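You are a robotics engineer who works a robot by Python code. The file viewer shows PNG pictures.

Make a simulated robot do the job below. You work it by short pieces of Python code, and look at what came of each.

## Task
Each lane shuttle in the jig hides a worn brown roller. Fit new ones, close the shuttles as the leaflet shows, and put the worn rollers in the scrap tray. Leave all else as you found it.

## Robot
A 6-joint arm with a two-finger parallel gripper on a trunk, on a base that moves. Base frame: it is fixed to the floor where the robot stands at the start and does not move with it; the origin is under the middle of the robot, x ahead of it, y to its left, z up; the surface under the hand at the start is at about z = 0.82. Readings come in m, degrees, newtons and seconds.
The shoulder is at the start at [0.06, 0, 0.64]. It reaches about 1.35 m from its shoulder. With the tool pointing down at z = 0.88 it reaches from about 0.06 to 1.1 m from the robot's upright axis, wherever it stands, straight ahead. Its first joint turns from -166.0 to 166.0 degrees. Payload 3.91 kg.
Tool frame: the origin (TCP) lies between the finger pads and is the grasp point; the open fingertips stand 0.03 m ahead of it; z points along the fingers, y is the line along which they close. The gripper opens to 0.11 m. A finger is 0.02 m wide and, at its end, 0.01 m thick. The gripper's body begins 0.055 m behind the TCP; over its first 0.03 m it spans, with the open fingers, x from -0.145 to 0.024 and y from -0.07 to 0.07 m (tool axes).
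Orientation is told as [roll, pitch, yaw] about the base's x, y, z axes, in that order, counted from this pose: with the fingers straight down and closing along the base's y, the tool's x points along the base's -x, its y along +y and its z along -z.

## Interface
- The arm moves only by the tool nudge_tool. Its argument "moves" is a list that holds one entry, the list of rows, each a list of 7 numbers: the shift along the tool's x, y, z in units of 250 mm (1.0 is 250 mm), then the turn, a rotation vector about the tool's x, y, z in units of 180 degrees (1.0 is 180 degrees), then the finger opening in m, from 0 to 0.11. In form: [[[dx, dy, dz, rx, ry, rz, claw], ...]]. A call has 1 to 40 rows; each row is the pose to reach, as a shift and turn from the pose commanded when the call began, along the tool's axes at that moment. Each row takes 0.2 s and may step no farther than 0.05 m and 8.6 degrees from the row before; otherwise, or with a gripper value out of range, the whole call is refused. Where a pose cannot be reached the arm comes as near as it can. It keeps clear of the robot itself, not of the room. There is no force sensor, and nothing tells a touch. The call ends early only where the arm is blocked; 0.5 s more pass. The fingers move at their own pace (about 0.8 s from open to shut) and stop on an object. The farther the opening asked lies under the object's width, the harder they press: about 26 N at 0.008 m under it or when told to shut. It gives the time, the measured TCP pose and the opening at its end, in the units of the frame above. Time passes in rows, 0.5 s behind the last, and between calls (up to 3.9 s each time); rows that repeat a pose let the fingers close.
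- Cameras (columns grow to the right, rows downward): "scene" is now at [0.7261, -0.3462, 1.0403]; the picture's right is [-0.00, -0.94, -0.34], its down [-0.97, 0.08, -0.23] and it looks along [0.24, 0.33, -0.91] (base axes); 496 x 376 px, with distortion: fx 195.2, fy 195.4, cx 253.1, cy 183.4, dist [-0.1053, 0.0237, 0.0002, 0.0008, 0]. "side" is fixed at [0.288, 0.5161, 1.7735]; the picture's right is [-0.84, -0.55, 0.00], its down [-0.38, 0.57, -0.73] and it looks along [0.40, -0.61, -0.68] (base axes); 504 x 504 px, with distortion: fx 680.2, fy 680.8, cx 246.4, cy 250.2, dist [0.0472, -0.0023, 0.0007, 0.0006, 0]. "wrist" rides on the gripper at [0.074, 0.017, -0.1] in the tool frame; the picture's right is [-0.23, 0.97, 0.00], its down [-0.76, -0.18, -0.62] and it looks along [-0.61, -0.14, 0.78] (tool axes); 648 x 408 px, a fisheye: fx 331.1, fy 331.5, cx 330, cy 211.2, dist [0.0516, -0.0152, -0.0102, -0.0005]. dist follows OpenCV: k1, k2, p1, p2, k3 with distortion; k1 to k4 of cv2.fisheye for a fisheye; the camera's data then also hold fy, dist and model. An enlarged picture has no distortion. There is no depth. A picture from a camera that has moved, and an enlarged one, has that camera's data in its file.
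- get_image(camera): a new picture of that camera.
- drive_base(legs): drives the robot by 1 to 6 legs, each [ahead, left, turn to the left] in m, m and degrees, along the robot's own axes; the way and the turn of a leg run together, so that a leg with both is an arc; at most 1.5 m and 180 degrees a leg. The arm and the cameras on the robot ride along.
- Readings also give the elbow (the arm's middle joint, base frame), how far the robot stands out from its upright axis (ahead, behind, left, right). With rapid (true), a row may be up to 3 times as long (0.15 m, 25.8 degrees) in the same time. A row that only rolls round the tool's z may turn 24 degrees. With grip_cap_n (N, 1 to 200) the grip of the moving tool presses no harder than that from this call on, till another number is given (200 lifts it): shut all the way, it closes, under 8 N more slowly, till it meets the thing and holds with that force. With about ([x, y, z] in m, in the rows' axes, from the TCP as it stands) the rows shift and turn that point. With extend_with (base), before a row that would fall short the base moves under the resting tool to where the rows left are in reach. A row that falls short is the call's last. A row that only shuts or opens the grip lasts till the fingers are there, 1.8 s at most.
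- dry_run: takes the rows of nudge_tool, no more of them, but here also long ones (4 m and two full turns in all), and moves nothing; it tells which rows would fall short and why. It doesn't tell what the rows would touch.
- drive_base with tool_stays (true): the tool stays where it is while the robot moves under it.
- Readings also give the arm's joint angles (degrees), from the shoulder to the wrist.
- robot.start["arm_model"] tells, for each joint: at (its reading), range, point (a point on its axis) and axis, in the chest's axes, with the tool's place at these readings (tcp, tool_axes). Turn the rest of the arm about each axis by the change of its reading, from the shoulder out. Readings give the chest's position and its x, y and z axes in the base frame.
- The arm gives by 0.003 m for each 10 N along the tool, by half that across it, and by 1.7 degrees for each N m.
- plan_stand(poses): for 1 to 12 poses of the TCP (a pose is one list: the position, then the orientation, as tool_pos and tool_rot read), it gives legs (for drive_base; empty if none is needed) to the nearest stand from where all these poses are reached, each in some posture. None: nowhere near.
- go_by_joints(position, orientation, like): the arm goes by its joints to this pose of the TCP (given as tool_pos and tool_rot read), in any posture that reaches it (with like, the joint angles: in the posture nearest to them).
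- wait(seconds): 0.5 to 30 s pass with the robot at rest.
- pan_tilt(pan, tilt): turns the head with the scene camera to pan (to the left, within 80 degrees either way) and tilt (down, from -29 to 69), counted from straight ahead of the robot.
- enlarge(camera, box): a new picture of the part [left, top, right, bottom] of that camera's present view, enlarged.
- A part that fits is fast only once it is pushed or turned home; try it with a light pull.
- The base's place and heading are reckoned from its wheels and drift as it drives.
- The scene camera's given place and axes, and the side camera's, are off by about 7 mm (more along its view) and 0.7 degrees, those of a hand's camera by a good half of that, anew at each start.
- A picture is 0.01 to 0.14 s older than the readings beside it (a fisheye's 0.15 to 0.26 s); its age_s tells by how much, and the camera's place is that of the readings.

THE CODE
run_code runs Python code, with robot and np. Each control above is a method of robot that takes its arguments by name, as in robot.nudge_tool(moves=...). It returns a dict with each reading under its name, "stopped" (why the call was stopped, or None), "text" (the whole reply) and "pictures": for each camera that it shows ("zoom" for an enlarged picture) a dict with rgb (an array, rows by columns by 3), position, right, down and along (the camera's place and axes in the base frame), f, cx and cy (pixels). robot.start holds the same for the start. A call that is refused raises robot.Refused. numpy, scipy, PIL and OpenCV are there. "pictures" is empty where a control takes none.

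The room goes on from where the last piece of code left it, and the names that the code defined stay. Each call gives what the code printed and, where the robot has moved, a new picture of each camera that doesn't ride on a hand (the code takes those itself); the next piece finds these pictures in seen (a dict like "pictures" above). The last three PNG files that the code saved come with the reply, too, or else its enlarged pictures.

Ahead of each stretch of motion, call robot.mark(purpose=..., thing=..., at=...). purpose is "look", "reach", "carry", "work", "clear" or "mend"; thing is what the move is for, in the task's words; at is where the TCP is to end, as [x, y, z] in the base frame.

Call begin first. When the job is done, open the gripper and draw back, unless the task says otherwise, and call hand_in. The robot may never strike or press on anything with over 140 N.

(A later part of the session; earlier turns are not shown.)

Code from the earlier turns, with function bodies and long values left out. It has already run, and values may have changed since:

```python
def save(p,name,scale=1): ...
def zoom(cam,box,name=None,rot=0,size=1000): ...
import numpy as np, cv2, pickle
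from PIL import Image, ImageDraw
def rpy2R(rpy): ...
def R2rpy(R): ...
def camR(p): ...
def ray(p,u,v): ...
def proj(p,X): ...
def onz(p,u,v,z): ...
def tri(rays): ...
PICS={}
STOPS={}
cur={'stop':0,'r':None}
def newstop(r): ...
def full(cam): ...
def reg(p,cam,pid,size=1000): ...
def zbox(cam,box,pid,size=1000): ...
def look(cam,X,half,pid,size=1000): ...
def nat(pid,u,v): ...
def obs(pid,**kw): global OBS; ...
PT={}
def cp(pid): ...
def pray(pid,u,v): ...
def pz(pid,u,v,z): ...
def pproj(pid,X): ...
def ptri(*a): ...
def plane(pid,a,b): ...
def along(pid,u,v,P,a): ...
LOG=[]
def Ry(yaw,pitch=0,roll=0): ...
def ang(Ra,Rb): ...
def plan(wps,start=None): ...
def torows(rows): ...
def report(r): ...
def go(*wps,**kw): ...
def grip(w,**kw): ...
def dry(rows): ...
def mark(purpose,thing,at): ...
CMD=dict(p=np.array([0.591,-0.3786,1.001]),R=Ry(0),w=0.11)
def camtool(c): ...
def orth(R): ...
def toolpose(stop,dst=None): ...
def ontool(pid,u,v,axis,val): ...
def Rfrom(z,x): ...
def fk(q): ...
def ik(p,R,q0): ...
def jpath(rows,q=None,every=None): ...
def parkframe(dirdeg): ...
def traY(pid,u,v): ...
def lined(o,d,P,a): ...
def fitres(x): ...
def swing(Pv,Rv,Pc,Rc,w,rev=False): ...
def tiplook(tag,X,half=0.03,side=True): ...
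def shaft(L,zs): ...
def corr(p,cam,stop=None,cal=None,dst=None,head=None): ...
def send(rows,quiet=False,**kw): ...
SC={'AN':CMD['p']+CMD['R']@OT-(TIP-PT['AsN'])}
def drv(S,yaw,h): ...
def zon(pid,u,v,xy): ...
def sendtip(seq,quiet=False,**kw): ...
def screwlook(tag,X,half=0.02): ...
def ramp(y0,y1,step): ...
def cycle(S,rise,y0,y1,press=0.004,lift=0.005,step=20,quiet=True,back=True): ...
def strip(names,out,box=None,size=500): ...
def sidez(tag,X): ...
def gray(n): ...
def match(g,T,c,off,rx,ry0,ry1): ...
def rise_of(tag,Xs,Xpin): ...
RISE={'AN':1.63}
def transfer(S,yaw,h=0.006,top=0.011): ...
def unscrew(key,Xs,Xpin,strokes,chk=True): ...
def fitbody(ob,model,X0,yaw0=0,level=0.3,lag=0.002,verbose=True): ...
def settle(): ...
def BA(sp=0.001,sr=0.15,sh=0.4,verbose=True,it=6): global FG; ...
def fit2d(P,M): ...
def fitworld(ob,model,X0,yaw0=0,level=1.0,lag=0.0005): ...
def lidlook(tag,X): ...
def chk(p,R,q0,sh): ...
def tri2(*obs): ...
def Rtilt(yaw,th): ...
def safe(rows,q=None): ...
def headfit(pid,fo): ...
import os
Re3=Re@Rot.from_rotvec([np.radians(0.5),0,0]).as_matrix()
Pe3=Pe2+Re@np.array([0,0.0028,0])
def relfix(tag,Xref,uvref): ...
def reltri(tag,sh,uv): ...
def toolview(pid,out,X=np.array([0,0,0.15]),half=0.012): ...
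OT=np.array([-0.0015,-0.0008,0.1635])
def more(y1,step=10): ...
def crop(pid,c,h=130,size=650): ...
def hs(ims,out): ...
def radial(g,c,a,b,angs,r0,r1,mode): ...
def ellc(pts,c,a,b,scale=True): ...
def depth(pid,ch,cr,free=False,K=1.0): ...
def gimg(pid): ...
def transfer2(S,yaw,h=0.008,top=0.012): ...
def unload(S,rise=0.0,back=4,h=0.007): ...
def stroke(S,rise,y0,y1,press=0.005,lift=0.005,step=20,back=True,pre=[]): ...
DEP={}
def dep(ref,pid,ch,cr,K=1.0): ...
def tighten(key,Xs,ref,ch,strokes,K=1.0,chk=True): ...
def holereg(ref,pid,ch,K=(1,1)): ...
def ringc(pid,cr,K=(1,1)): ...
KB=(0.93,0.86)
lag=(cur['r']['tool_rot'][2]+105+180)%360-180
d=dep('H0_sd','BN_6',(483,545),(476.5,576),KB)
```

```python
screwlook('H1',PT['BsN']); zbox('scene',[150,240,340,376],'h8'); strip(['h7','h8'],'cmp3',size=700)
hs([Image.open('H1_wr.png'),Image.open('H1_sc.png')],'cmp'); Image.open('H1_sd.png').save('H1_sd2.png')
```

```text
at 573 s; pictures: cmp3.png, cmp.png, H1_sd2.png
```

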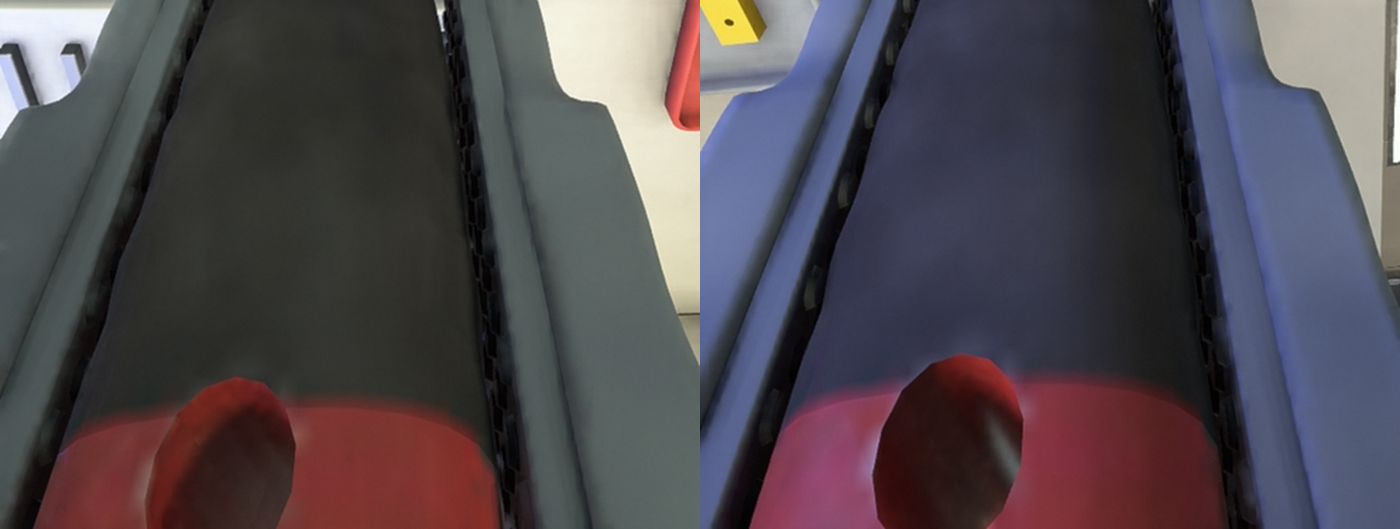

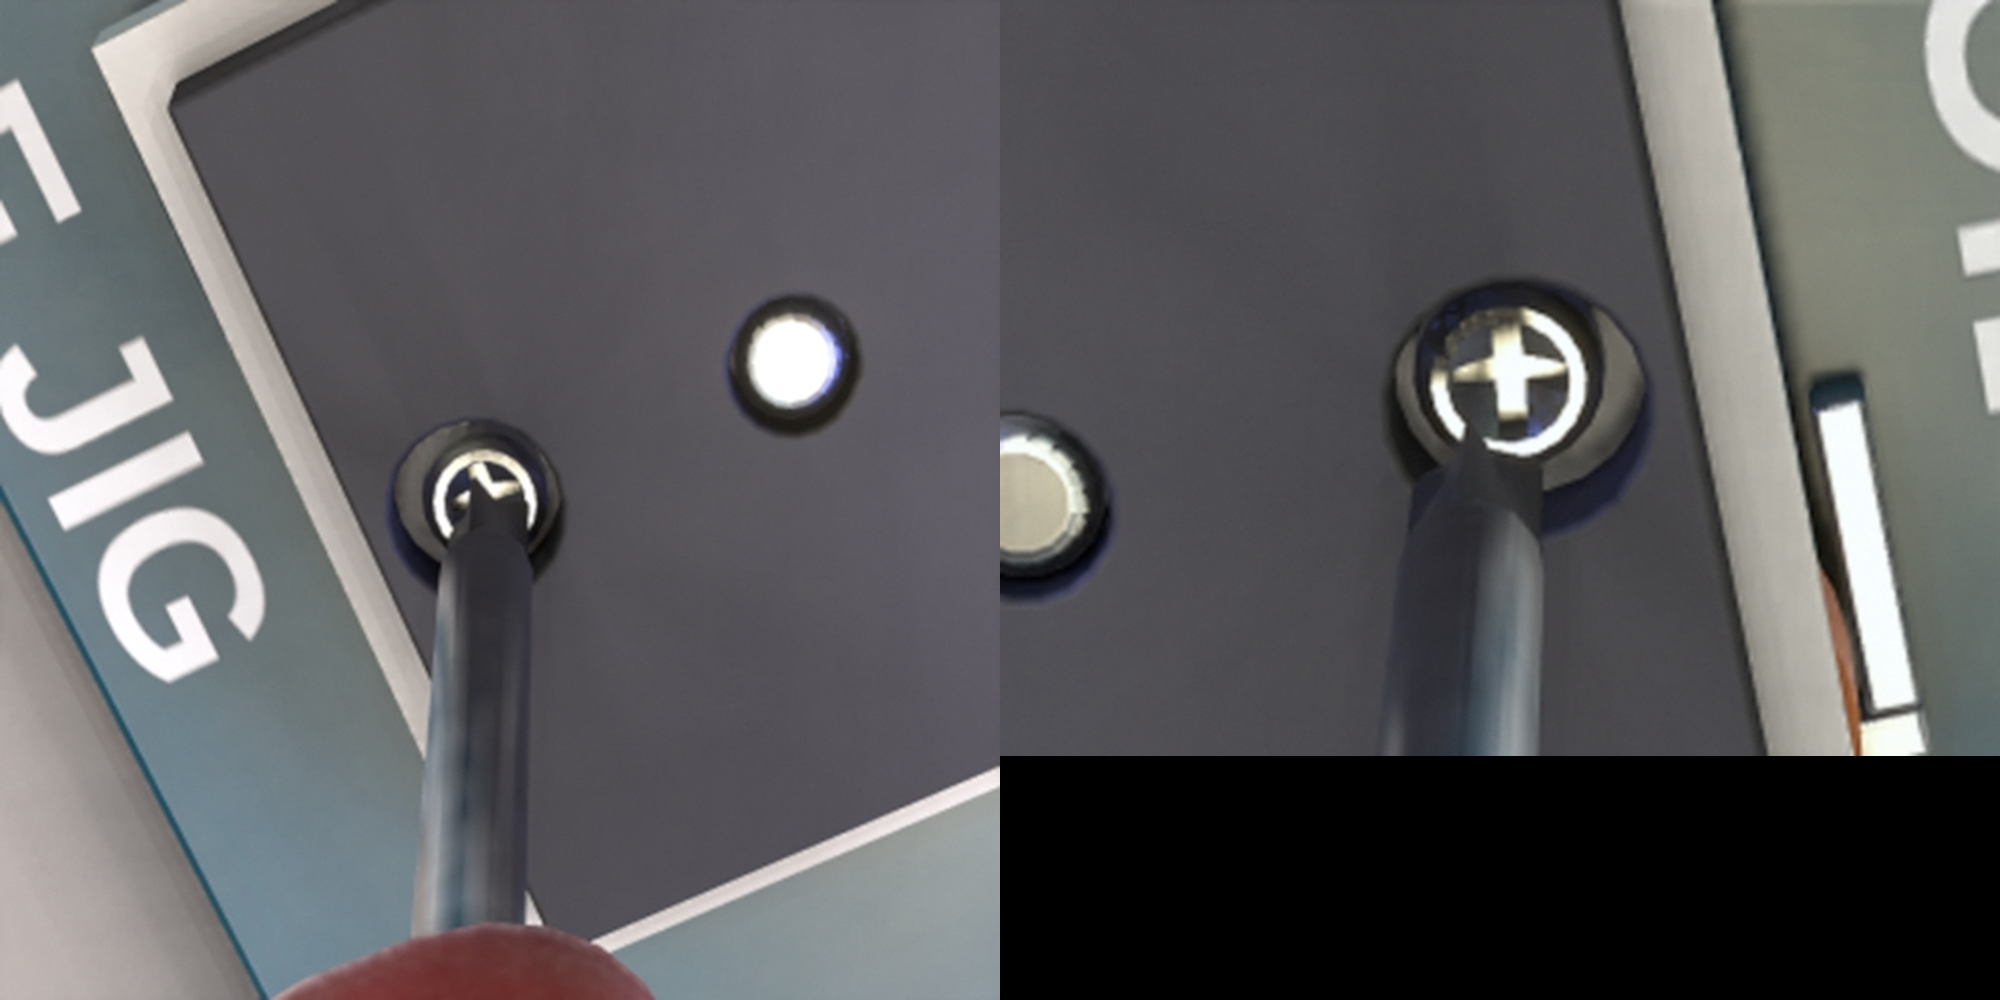

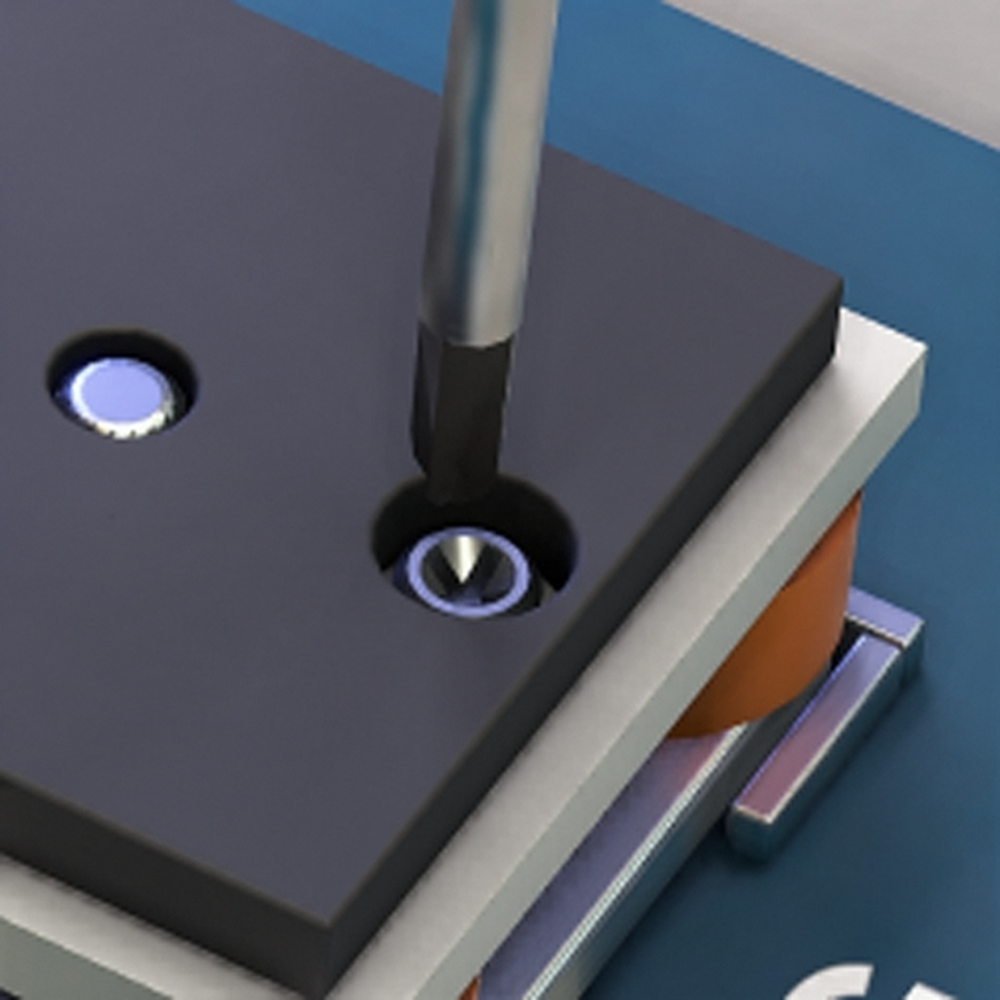

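```python
Xs=np.array([0.641,-0.2884,0.8583])
sh=relfix('H1',Xs,{'sd':(468,573),'wr':(484,502),'sc':(508,382)})
Xb=reltri('H1',sh,{'sd':(470,346-0.64*51),'wr':(486,528+44),'sc':(472,507+66)}); print('band-screw',np.round((Xb-Xs)*1000,2))
print(CMD['p']+CMD['R']@OT-SC['BN'])
```

```text
res {'sd': array([-1.1,  1.3]), 'wr': array([2.7, 2.1]), 'sc': array([3.6, 2. ])}
band-screw [ 1.29  1.39 22.52]
[0.    0.    0.007]
at 573 s; pictures: none, as the robot has not moved
```

```python
S=SC['BN']+[-0.0011,-0.0012,0]
mark('mend','near screw of the right shuttle',drv(S,-165,-0.005)[0])
stroke(S,0.0,-101,-168,step=10,back=False,pre=[(S+[0,0,0.004],-101)])
screwlook('H2',PT['BsN']); print(dep('H0_sd','H2_sd',(483,545),(476.5,576),KB))
hs([Image.open('H2_wr.png'),Image.open('H2_sc.png')],'cmp'); Image.open('H2_sd.png').save('H2_sd2.png')
```

```text
t 576.1 pos [0.6388, -0.2886, 1.0183] rot [0.2, 0.7, -167.7] w 0.0329 J [29.1, -0.5, 0.0, 96.2, 0.3, 83.6, 138.6] | err mm [-3.2  2.9  1.7] deg [-0.05 -0.73  0.3 ] stopped None
[-5.9804 28.3079]
at 576 s; pictures: scene, side, H2_sc.png, cmp.png, H2_sd2.png
```

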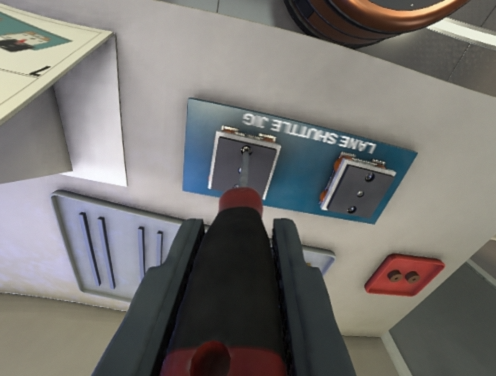

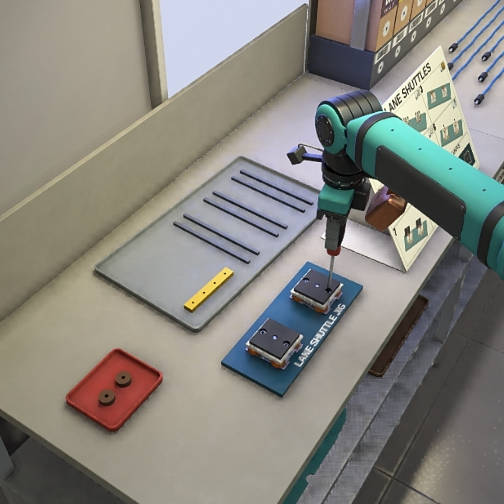

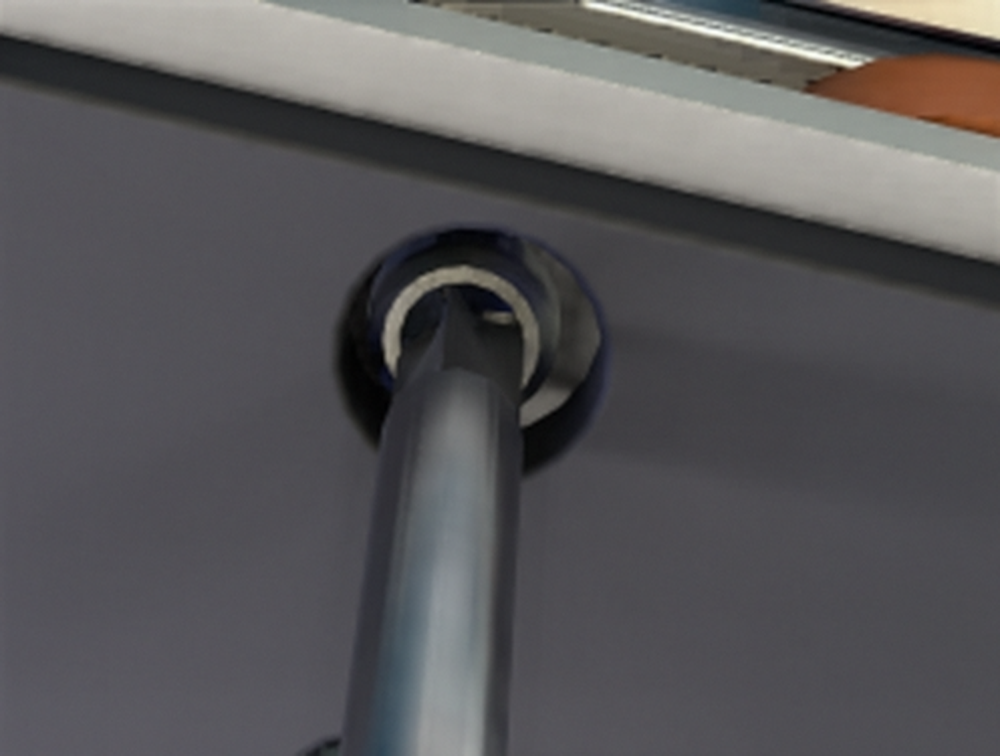

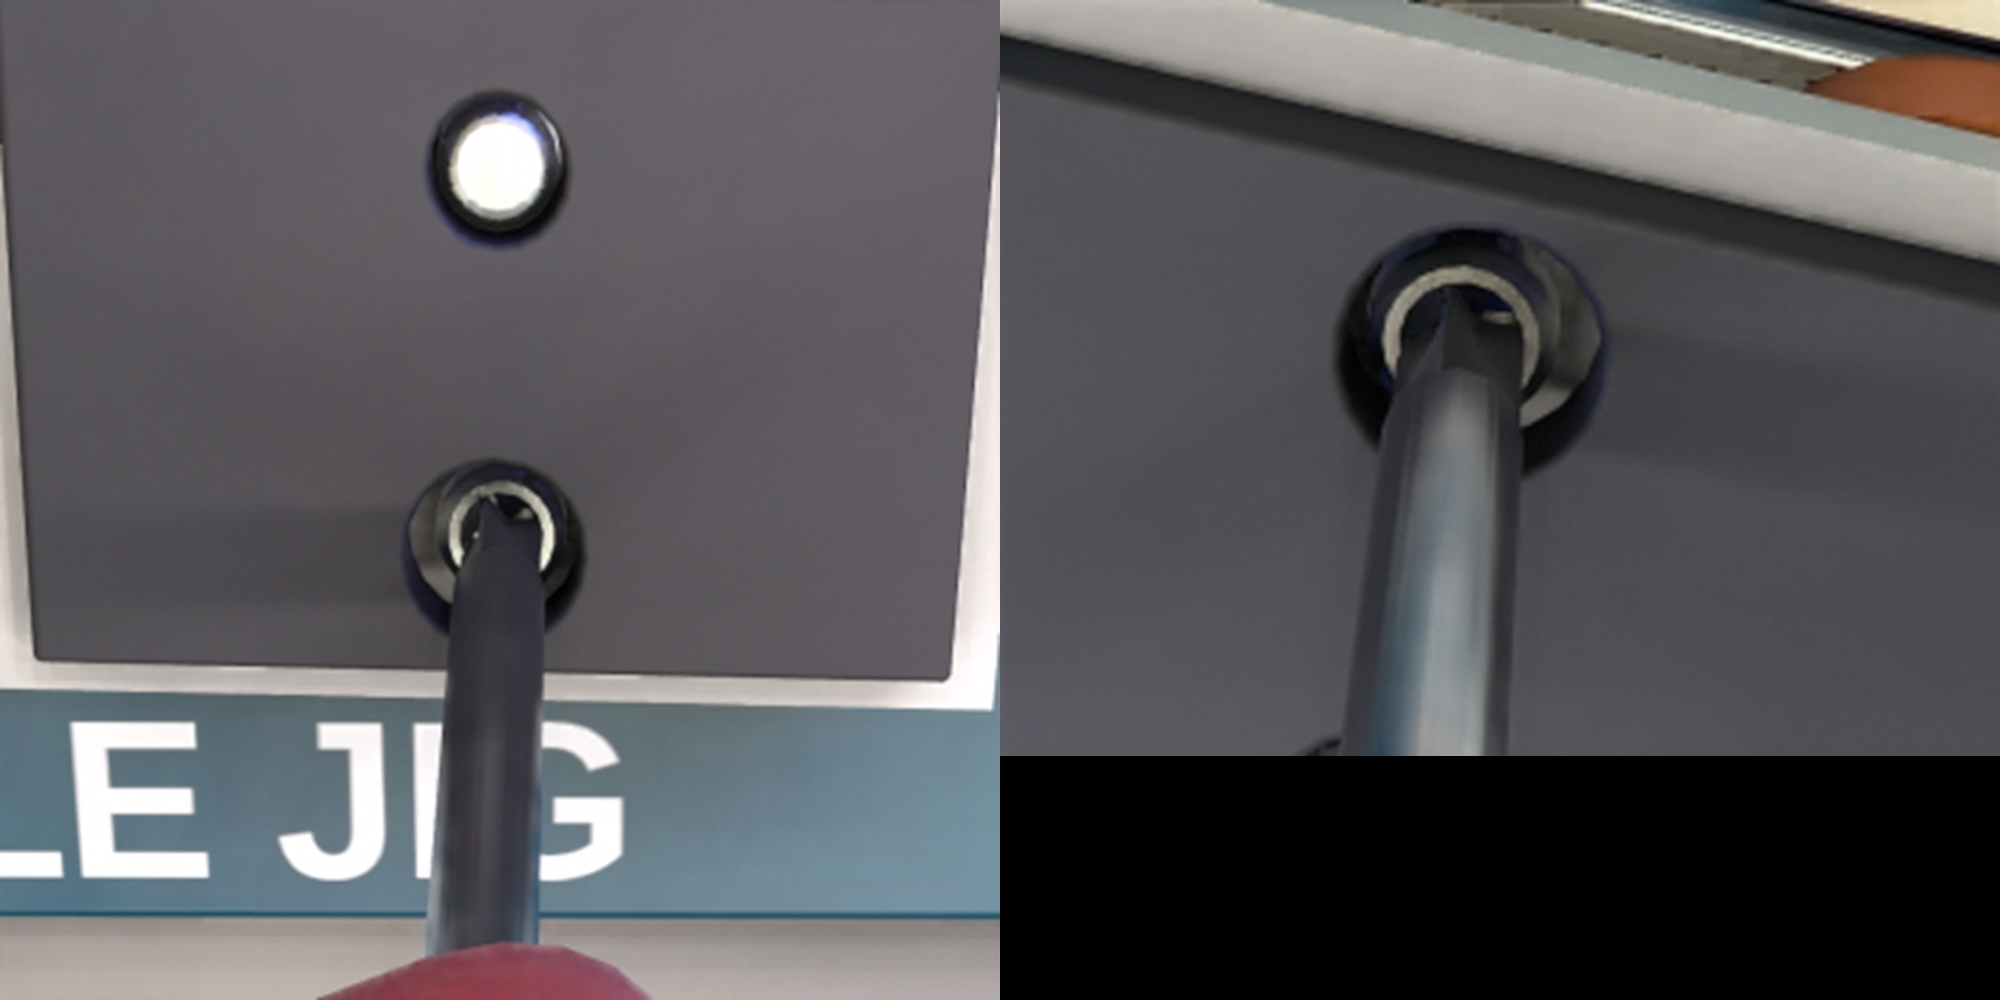

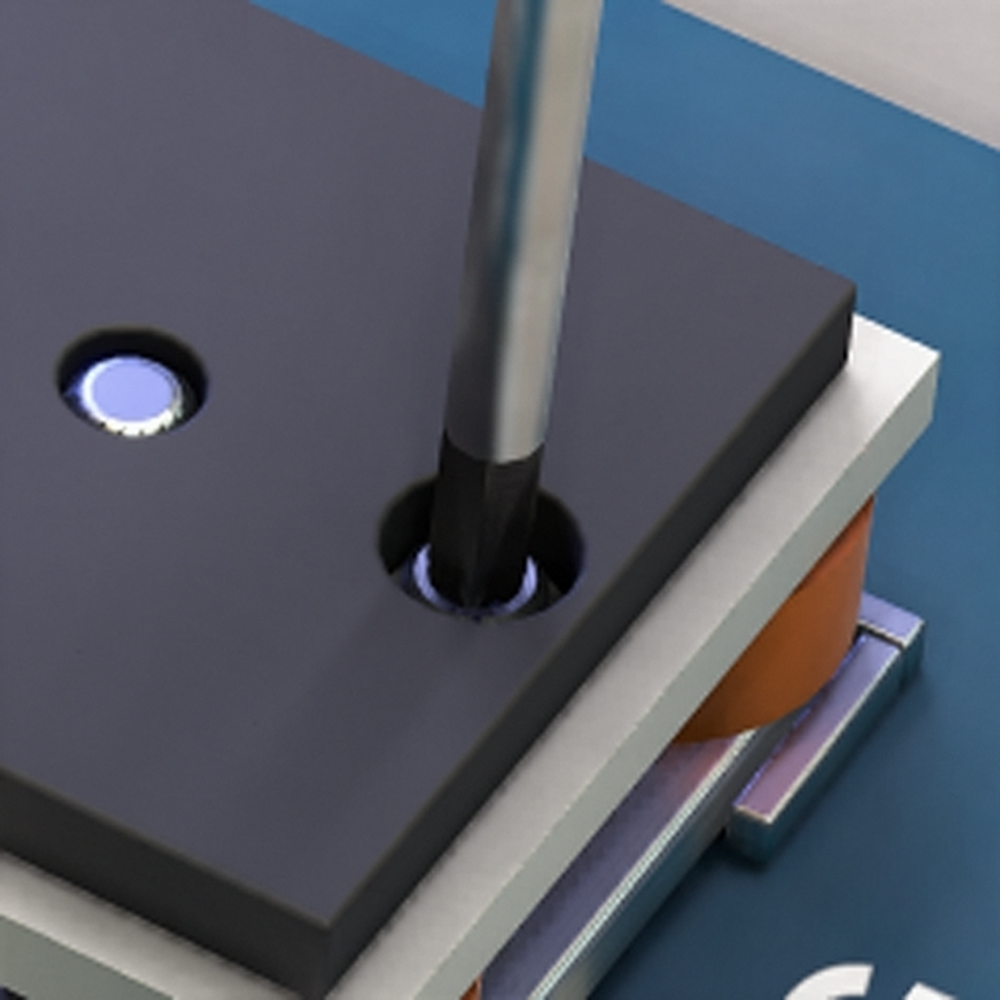

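```python
mark('clear','near screw of the right shuttle',drv(S,-164,0.01)[0])
sendtip(unload(S,h=0.009))
sidez('BN_7',PT['BsN']); print(dep('H0_sd','BN_7',(483,545),(476.5,576),KB))
look('side',[0.6642,-0.2885,0.852],0.06,'e_B5')
for l in LOG[:16]:
    print(l[0],l[1]['p'],np.round(R2rpy(l[1]['R']),1),l[1]['w'],STOPS[l[0]]['tool_pos'],STOPS[l[0]]['tool_rot'],STOPS[l[0]]['width'],STOPS[l[0]]['joint angles'])
print(Pe3,Re3)
```

```text
t 577.5 pos [0.6402, -0.2891, 1.0288] rot [0.0, 0.1, -164.2] w 0.0329 J [29.0, -0.3, 0.0, 94.7, 0.1, 85.3, 135.1] | err mm [-1.9  2.3 -1.8] deg [ 0.03 -0.1  -0.2 ] stopped None
[-6.4149 30.7531]
3 [ 0.6643 -0.2885  0.915 ] [0. 0. 0.] 0.082 [0.6642, -0.288, 0.9158] [0.2, 0.1, -0.1] 0.082 [25.6, 7.6, 0.0, 97.4, 0.1, 74.9, -25.5]
4 [ 0.6652 -0.2889  0.885 ] [0. 0. 0.] 0.074 [0.6639, -0.2884, 0.8867] [0.3, 0.2, 0.0] 0.0749 [25.6, 8.3, 0.0, 99.7, 0.1, 72.0, -25.5]
5 [ 0.6652 -0.2889  0.885 ] [0. 0. 0.] 0.057 [0.6638, -0.2884, 0.8866] [0.3, 0.2, -0.1] 0.0632 [25.6, 8.3, 0.0, 99.7, 0.1, 72.0, -25.5]
6 [ 0.6652 -0.2889  0.897 ] [0. 0. 0.] 0.057 [0.6637, -0.2888, 0.8999] [0.3, 0.2, -0.1] 0.0632 [25.6, 8.0, 0.0, 98.7, 0.1, 73.3, -25.6]
7 [ 0.6656 -0.2894  0.8846] [0. 0. 0.] 0.057 [0.663, -0.2875, 0.8853] [0.3, 0.2, 0.0] 0.0632 [25.6, 8.3, 0.0, 99.7, 0.1, 72.1, -25.6]
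8 [ 0.6656 -0.2894  0.8846] [0. 0. 0.] 0.076 [0.6647, -0.2889, 0.8852] [0.3, 0.3, -0.2] 0.0765 [25.7, 8.4, 0.0, 99.6, 0.2, 72.1, -25.7]
9 [ 1.0462 -0.0221  0.9132] [-10.    0.  102.4] 0.054 [1.0447, -0.0214, 0.9165] [-10.2, 0.0, 102.5] 0.0542 [1.7, 37.3, 0.0, 53.4, 2.5, 79.1, -104.5]
10 [ 1.0561 -0.0209  0.8566] [-10.    0.  102.4] 0.046 [1.0534, -0.0213, 0.8594] [-10.1, 0.0, 102.5] 0.0463 [1.7, 38.3, 0.0, 57.4, 2.6, 74.2, -104.7]
11 [ 1.0561 -0.0209  0.8566] [-10.    0.  102.4] 0.0 [1.0543, -0.0201, 0.8587] [-10.0, 0.0, 102.5] 0.0318 [1.7, 38.5, 0.0, 57.1, 2.5, 74.5, -104.6]
12 [0.59   0.152  0.8785] [  0.   0. -82.] 0.0 [0.5874, 0.1525, 0.881] [0.0, 0.0, -81.8] 0.0315 [-16.2, -2.7, 0.0, 113.1, -0.1, 69.5, 98.1]
13 [0.59  0.163 0.859] [  0.   0. -82.] 0.0 [0.5869, 0.165, 0.8614] [0.0, 0.0, -81.8] 0.0315 [-17.4, -1.8, 0.0, 114.2, -0.1, 67.5, 99.2]
14 [0.59  0.163 0.859] [  0.   0. -82.] 0.044 [0.5882, 0.1639, 0.8607] [-0.1, -0.1, -81.8] 0.0437 [-17.3, -1.8, 0.0, 114.3, -0.1, 67.5, 99.1]
16 [0.5934 0.1695 0.8311] [ -0.  -86.6 -85.3] 0.05 [0.592, 0.1702, 0.8326] [-3.0, -86.5, -82.3] 0.0492 [-36.0, 16.1, 0.0, 118.1, -64.5, 109.2, 139.6]
17 [0.5934 0.1694 0.8337] [ -0.  -86.6 -85.3] 0.0 [0.5899, 0.1702, 0.8344] [-5.0, -86.5, -80.4] 0.0327 [-36.1, 15.9, 0.0, 118.0, -64.5, 109.3, 139.3]
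18 [ 0.6435 -0.1396  1.043 ] [   0.    0. -175.] 0.0 [0.6409, -0.1391, 1.0448] [0.3, -0.1, -174.8] 0.0326 [13.4, -0.1, 0.0, 92.9, -0.3, 87.0, 161.5]
19 [ 0.6444 -0.1396  1.0162] [   0.    0. -179.] 0.0 [0.6439, -0.1399, 1.0181] [0.3, -0.2, -178.7] 0.0326 [13.4, 0.1, 0.0, 95.4, -0.3, 84.4, 165.4]
[0.5937 0.1669 0.8345] [[-0.0049  0.9973  0.0728]
 [ 0.0596  0.0729 -0.9956]
 [-0.9982 -0.0005 -0.0598]]
at 578 s; pictures: scene, side, BN_7.png, e_B5.png
```

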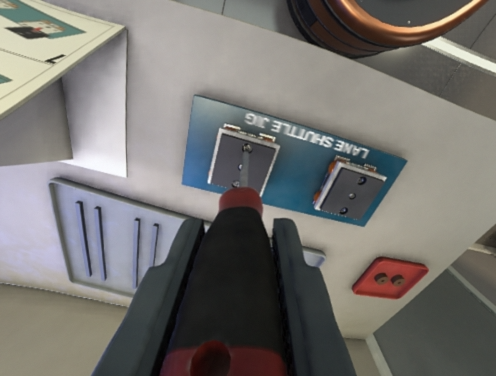

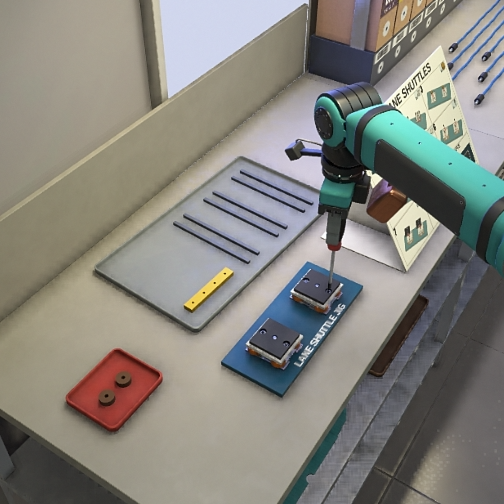

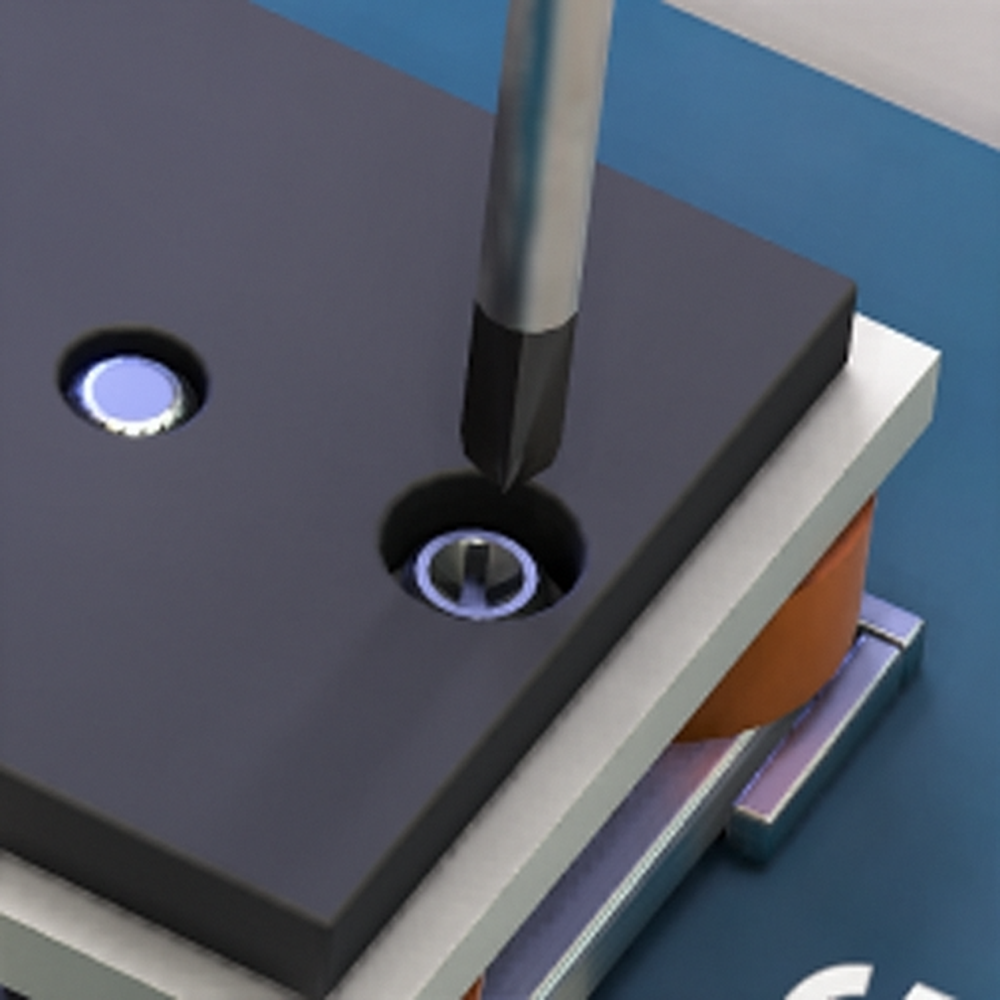

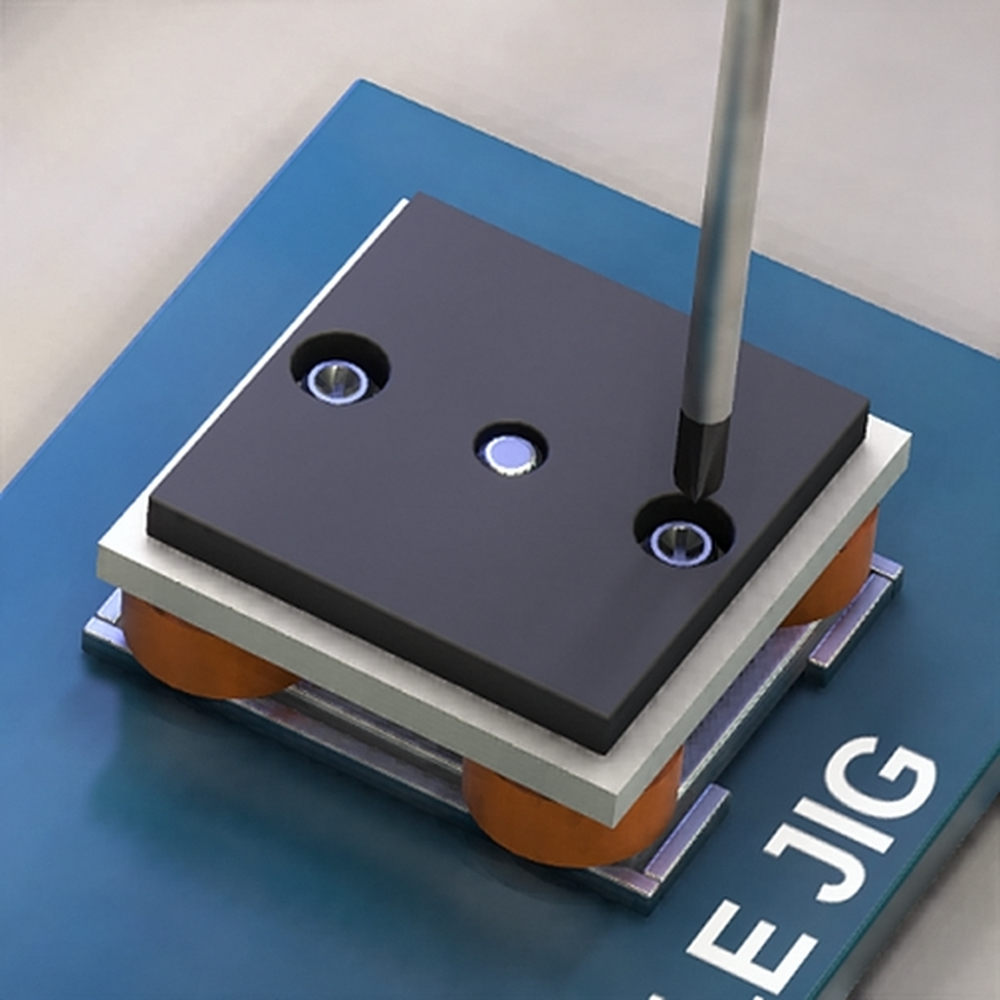

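```python
print([k for k in PICS if 'lea' in k.lower() or k.startswith('L') or k.startswith('lf')]); print([f for f in sorted(os.listdir('.'),key=os.path.getmtime)][:30])
P0=CMD['p'].copy()
wps=[dict(p=P0+[0,0,0.02],R=Ry(-164),w=0.0,v=0.06),dict(p=np.array([0.635,-0.22,1.065]),R=Ry(-145),w=0.0,v=0.15,wv=38),dict(p=np.array([0.615,0.04,1.06]),R=Rtilt(-90,10),w=0.0,v=0.18,wv=38),
     dict(p=Pe3+[0.008,-0.02,0.16],R=Rtilt(-85.5,50),w=0.0,v=0.15,wv=36),dict(p=Pe3+[0,0,0.035],R=Re3,w=0.0,v=0.12,wv=32),dict(p=Pe3+[0,0,0.0005],R=Re3,w=0.0,v=0.035)]
rows=plan(wps); print(safe(rows))
for p,R,w in rows[::3]+rows[-1:]: print(p,'tip',p+R@OT,'wristcam',p+R@np.array([0.074,0.017,-0.1]),'head',p+R@np.array([-0.145,0,-0.055]))
zbox('side',[340,40,500,280],'leaf2')
```

```text
['lf', 'lf2']
['now.json', 'printed.txt', 'geo.py', 'side.png', 'scene.png', 'geo2.py', 'a_sd.png', 'a_sc.png', 'a_wr.png', 'b_sd.png', 'b_sc.png', 'b_wr.png', 'y_sd.png', 'y_sc.png', 'j_sd.png', 'r_sd.png', 'r_sc.png', 'j_wr.png', 'geo3.py', 'f1_wr.png', 'f2_wr.png', 'f_sd.png', 'd_sd.png', 'd_sc.png', 'l_sd.png', 'l2_sd.png', 'b2_sc.png', 'a2_sc.png', 'f2_sc.png', 'geo4.py']
rows 30 min [-39.  -9.   0.  93. -62.  86. 101.] max [ 29.  13.   0. 123.  -0. 112. 142.] step [4.9 2.6 0.  2.5 6.5 2.8 5. ] ikerr 0.0 elbow z 1.209
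True
[ 0.6421 -0.2914  1.0327] tip [ 0.6404 -0.291   0.8692] wristcam [ 0.7179 -0.2873  1.1327] head [ 0.5027 -0.3313  1.0877]
[ 0.6384 -0.2543  1.0581] tip [ 0.6367 -0.2542  0.8946] wristcam [ 0.7124 -0.2372  1.1581] head [ 0.5079 -0.3175  1.1131]
[ 0.6302 -0.1581  1.0638] tip [ 0.6261 -0.1653  0.9005] wristcam [ 0.6939 -0.1104  1.161 ] head [ 0.5342 -0.2636  1.1246]
[ 0.6221 -0.052   1.0618] tip [ 0.6176 -0.0717  0.8995] wristcam [0.6647 0.023  1.153 ] head [ 0.5749 -0.1815  1.1329]
[0.6141 0.0469 1.0548] tip [0.6137 0.0083 0.8959] wristcam [0.6308 0.1417 1.1355] head [ 0.6139 -0.0818  1.1413]
[0.6071 0.104  1.0208] tip [0.6115 0.0116 0.886 ] wristcam [0.6182 0.2218 1.0626] head [0.6104 0.0144 1.1474]
[0.6007 0.1494 0.9781] tip [0.6103 0.0154 0.885 ] wristcam [0.608  0.2748 0.9754] head [0.6037 0.1108 1.1283]
[0.5965 0.16   0.913 ] tip [0.6075 0.0029 0.8689] wristcam [0.6047 0.2775 0.8697] head [0.5957 0.1724 1.0675]
[0.5937 0.1669 0.8629] tip [0.6048 0.004  0.8546] wristcam [0.603  0.2721 0.795 ] head [0.5904 0.213  1.0109]
[0.5937 0.1669 0.842 ] tip [0.6048 0.004  0.8337] wristcam [0.603  0.2721 0.7741] head [0.5904 0.213  0.99  ]
[0.5937 0.1669 0.835 ] tip [0.6048 0.004  0.8267] wristcam [0.603  0.2721 0.7671] head [0.5904 0.213  0.983 ]
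at 578 s; pictures: leaf2.png
```

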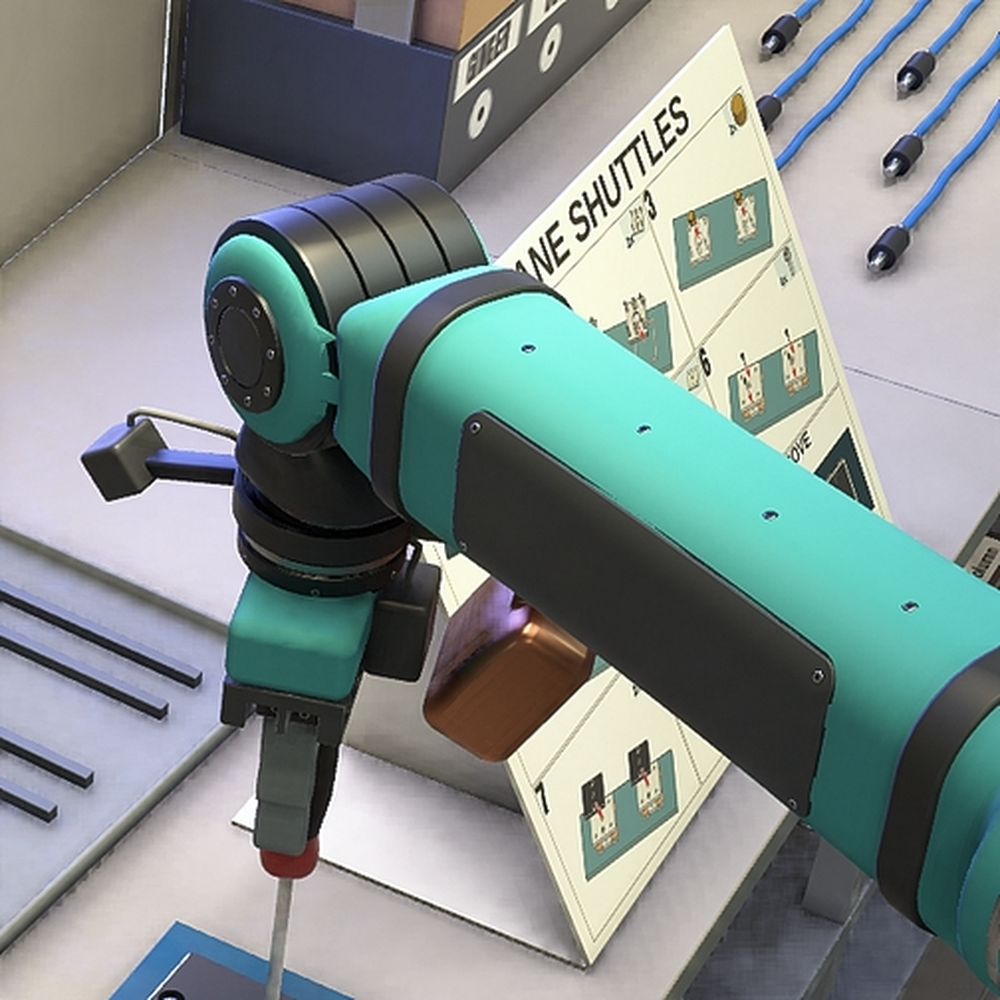

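```python
mark('carry','screwdriver',Pe3)
send(rows)
look('scene',[0.6,0.09,0.83],0.1,'d3_sc'); zbox('side',[150,400,290,504],'d3_sd'); zbox('side',[335,40,500,280],'leaf2',size=1400)
```

```text
t 584.9 pos [0.5925, 0.1698, 0.8339] rot [-0.4, -86.9, -85.5] w 0.0324 J [-39.1, 12.7, 0.0, 123.0, -61.1, 111.0, 142.4] | err mm [-1.2  2.9 -1.1] deg [-0.33 -0.03 -0.08] stopped None
at 585 s; pictures: scene, side, d3_sc.png, d3_sd.png, leaf2.png
```

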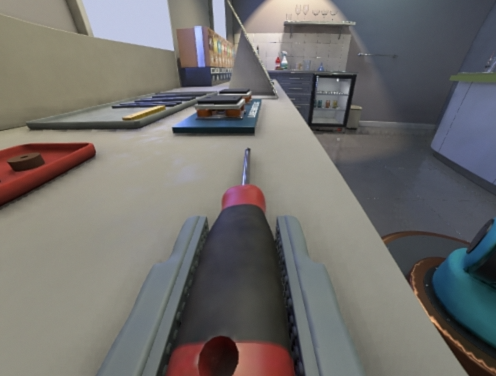

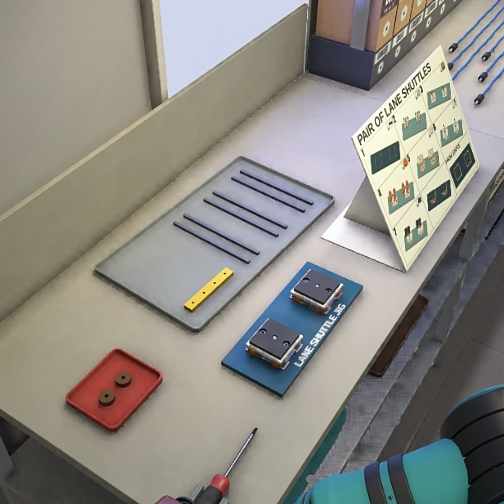

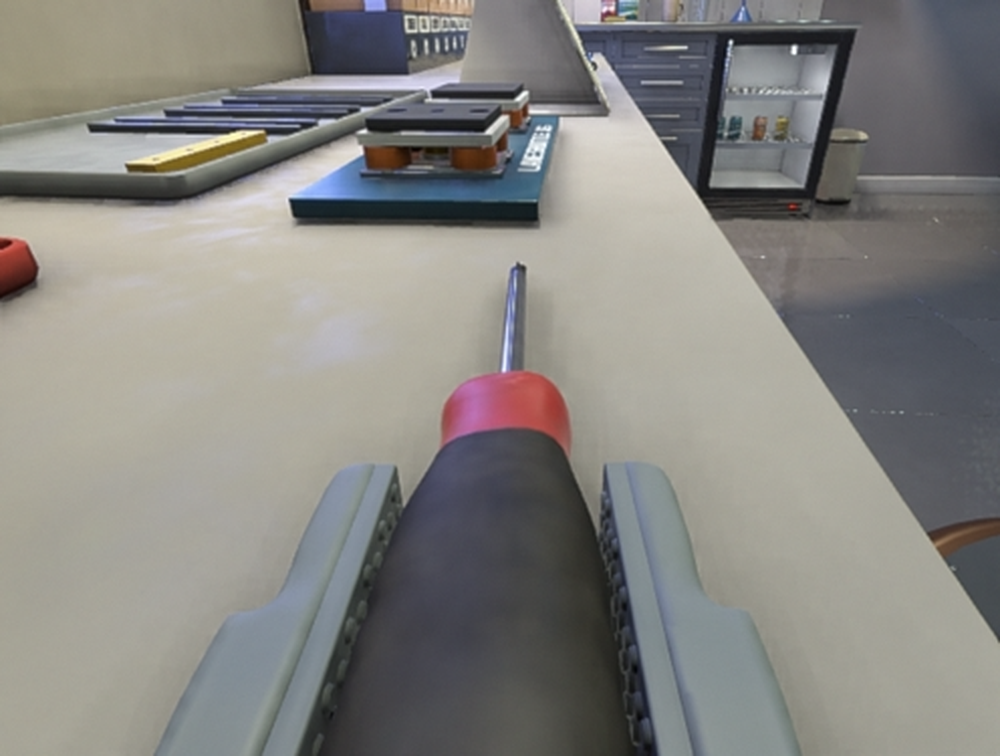

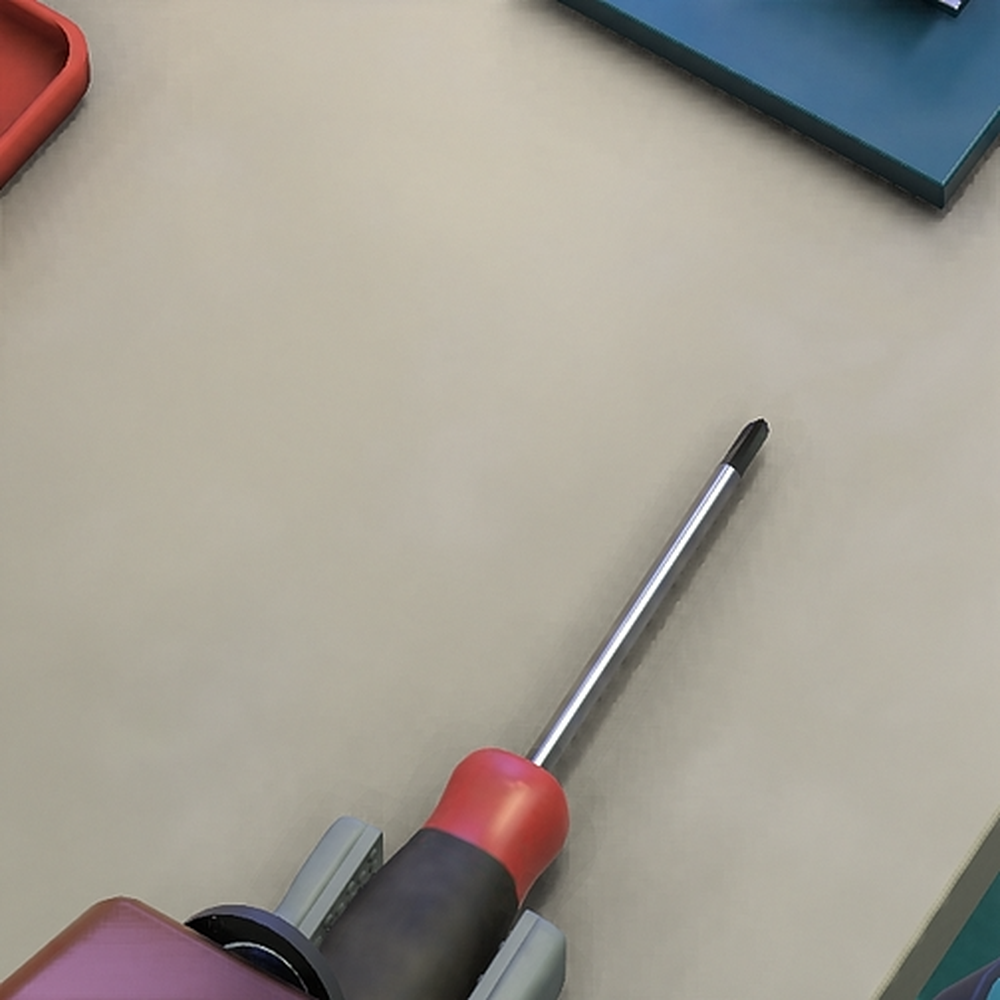

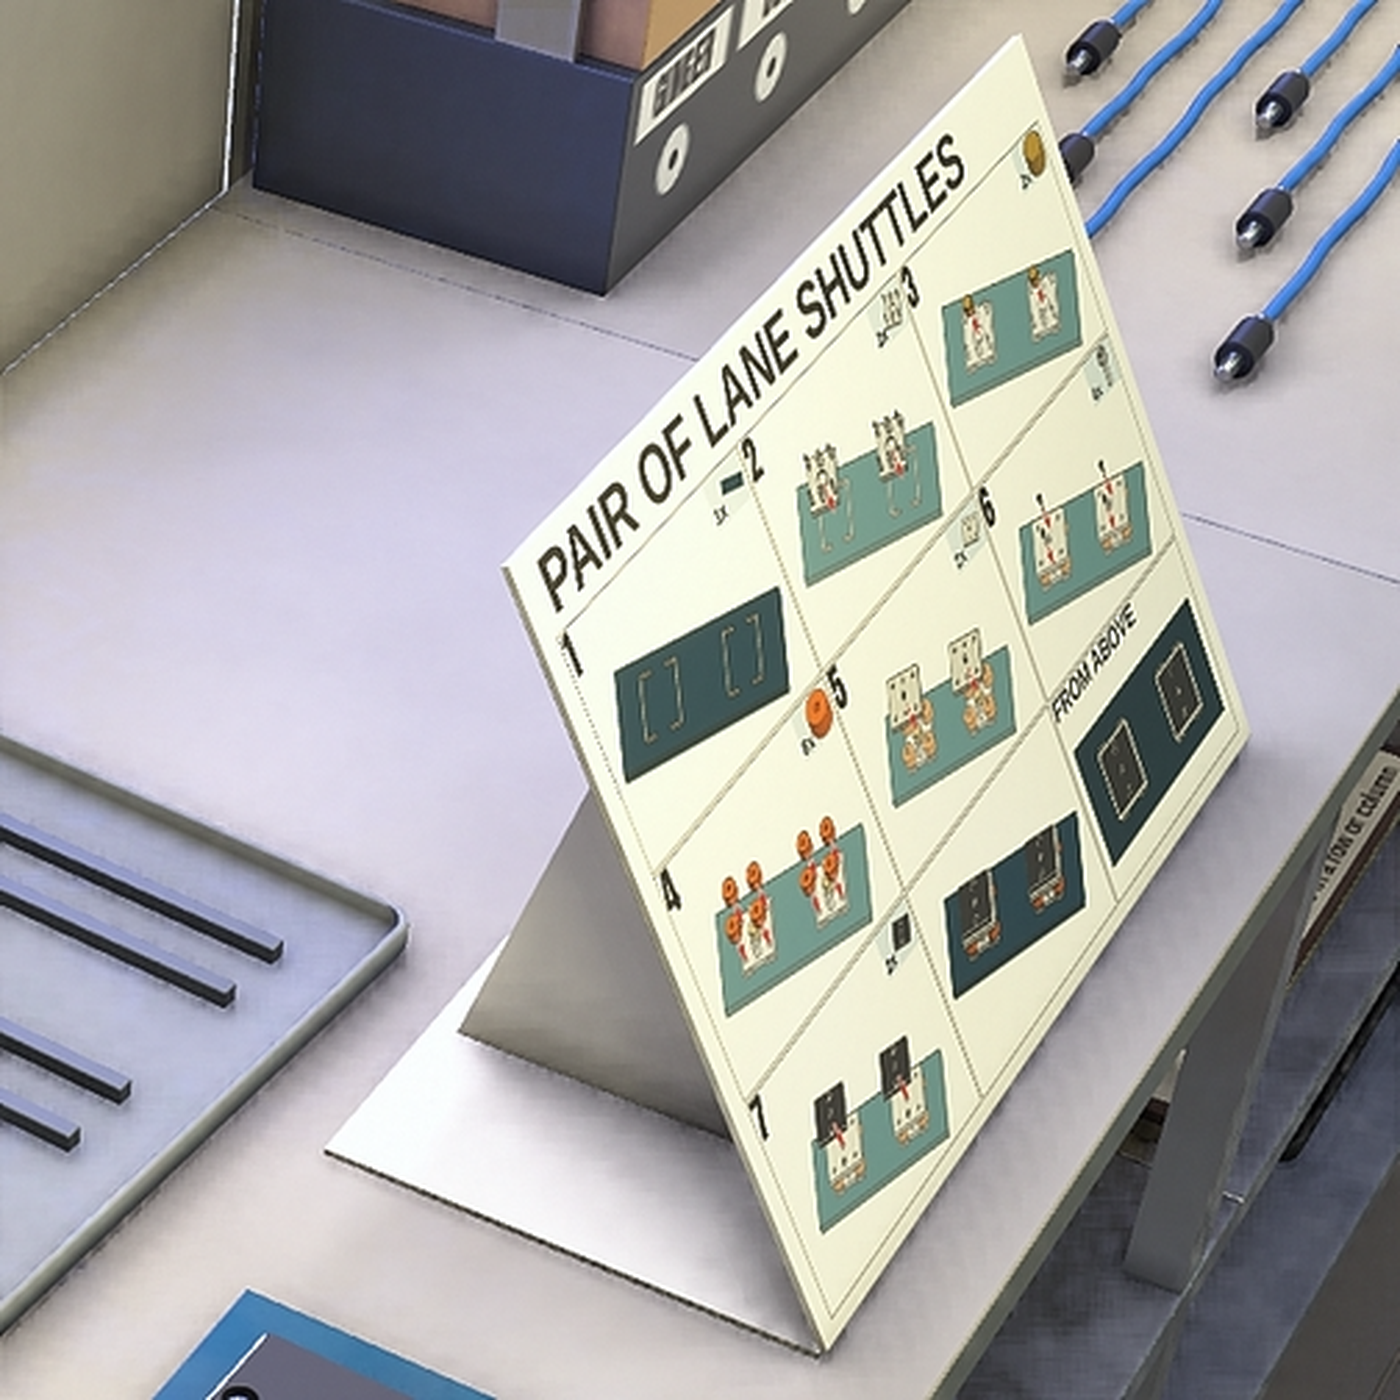

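```python
Pv=np.array([0.5945,0.1605,0.860]); Rv=Ry(-85.8); Pc_=Pe3-[0,0,0.0005]
_w=CMD['w']; _p=CMD['p'].copy(); CMD.update(w=0.05,p=Pc_); rows=plan(swing(Pv,Rv,Pc_,Re3,0.05,rev=True)); CMD.update(w=_w,p=_p)
print(safe(rows))
for p,R,w in rows[::2]: print(p,'low finger z',min((p+R@np.array([sx*0.01,0,0.03]))[2] for sx in (-1,1)).round(4),'body corner',p+R@np.array([0.024,0,-0.055]),'wristcam',p+R@np.array([0.074,0.017,-0.1]))
assert safe(rows)
mark('clear','screwdriver',Pc_)
send([(Pc_,Re3,0.0),(Pc_,Re3,0.05),(Pc_,Re3,0.05)])
mark('reach','screwdriver',Pv)
send(rows)
look('wrist',[0.595,0.155,0.836],0.06,'d4_wr'); look('scene',[0.6,0.12,0.83],0.1,'d4_sc')
```

```text
rows 16 min [-39.  -6.   0. 118. -61.  67. 104.] max [-19.  13.   0. 123.  -0. 110. 142.] step [2.5 1.8 0.  0.9 6.1 3.6 4.7] ikerr 0.0 elbow z 1.21
True
[0.5937 0.1669 0.8346] low finger z 0.8223 body corner [0.5896 0.2235 0.8151] wristcam [0.6029 0.2735 0.7689]
[0.5937 0.1669 0.8409] low finger z 0.8231 body corner [0.5894 0.2262 0.8327] wristcam [0.6022 0.2842 0.7968]
[0.5937 0.1669 0.8469] low finger z 0.8239 body corner [0.5894 0.2266 0.8516] wristcam [0.6017 0.2909 0.8287]
[0.5937 0.1669 0.8519] low finger z 0.8248 body corner [0.5895 0.2242 0.8694] wristcam [0.6016 0.2919 0.8605]
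[0.5938 0.1664 0.8559] low finger z 0.8259 body corner [0.59   0.2185 0.8855] wristcam [0.602  0.2866 0.8914]
[0.5939 0.1651 0.8583] low finger z 0.8268 body corner [0.5907 0.2097 0.8982] wristcam [0.6029 0.275  0.9183]
[0.5942 0.1628 0.859 ] low finger z 0.8276 body corner [0.5917 0.1979 0.9076] wristcam [0.6043 0.2575 0.9409]
[0.5945 0.1607 0.8599] low finger z 0.8297 body corner [0.5926 0.1857 0.9144] wristcam [0.6059 0.2378 0.9584]
rows 16 min [-39.  -6.   0. 118. -61.  67. 104.] max [-19.  13.   0. 123.  -0. 110. 142.] step [2.5 1.8 0.  0.9 6.1 3.6 4.7] ikerr 0.0 elbow z 1.21
t 585.8 pos [0.5926, 0.1699, 0.8343] rot [-1.6, -86.9, -84.6] w 0.0497 J [-39.1, 12.8, 0.0, 123.1, -61.1, 111.0, 142.4] | err mm [-1.1  3.   0.3] deg [-0.33  0.03 -0.38] stopped None
t 589.4 pos [0.5923, 0.1632, 0.8607] rot [0.2, -0.2, -86.0] w 0.0497 J [-19.1, -6.8, 0.0, 119.4, -0.3, 67.2, 105.1] | err mm [-2.2  2.7  0.7] deg [-0.19 -0.21 -0.2 ] stopped None
at 589 s; pictures: scene, side, d4_wr.png, d4_sc.png
```

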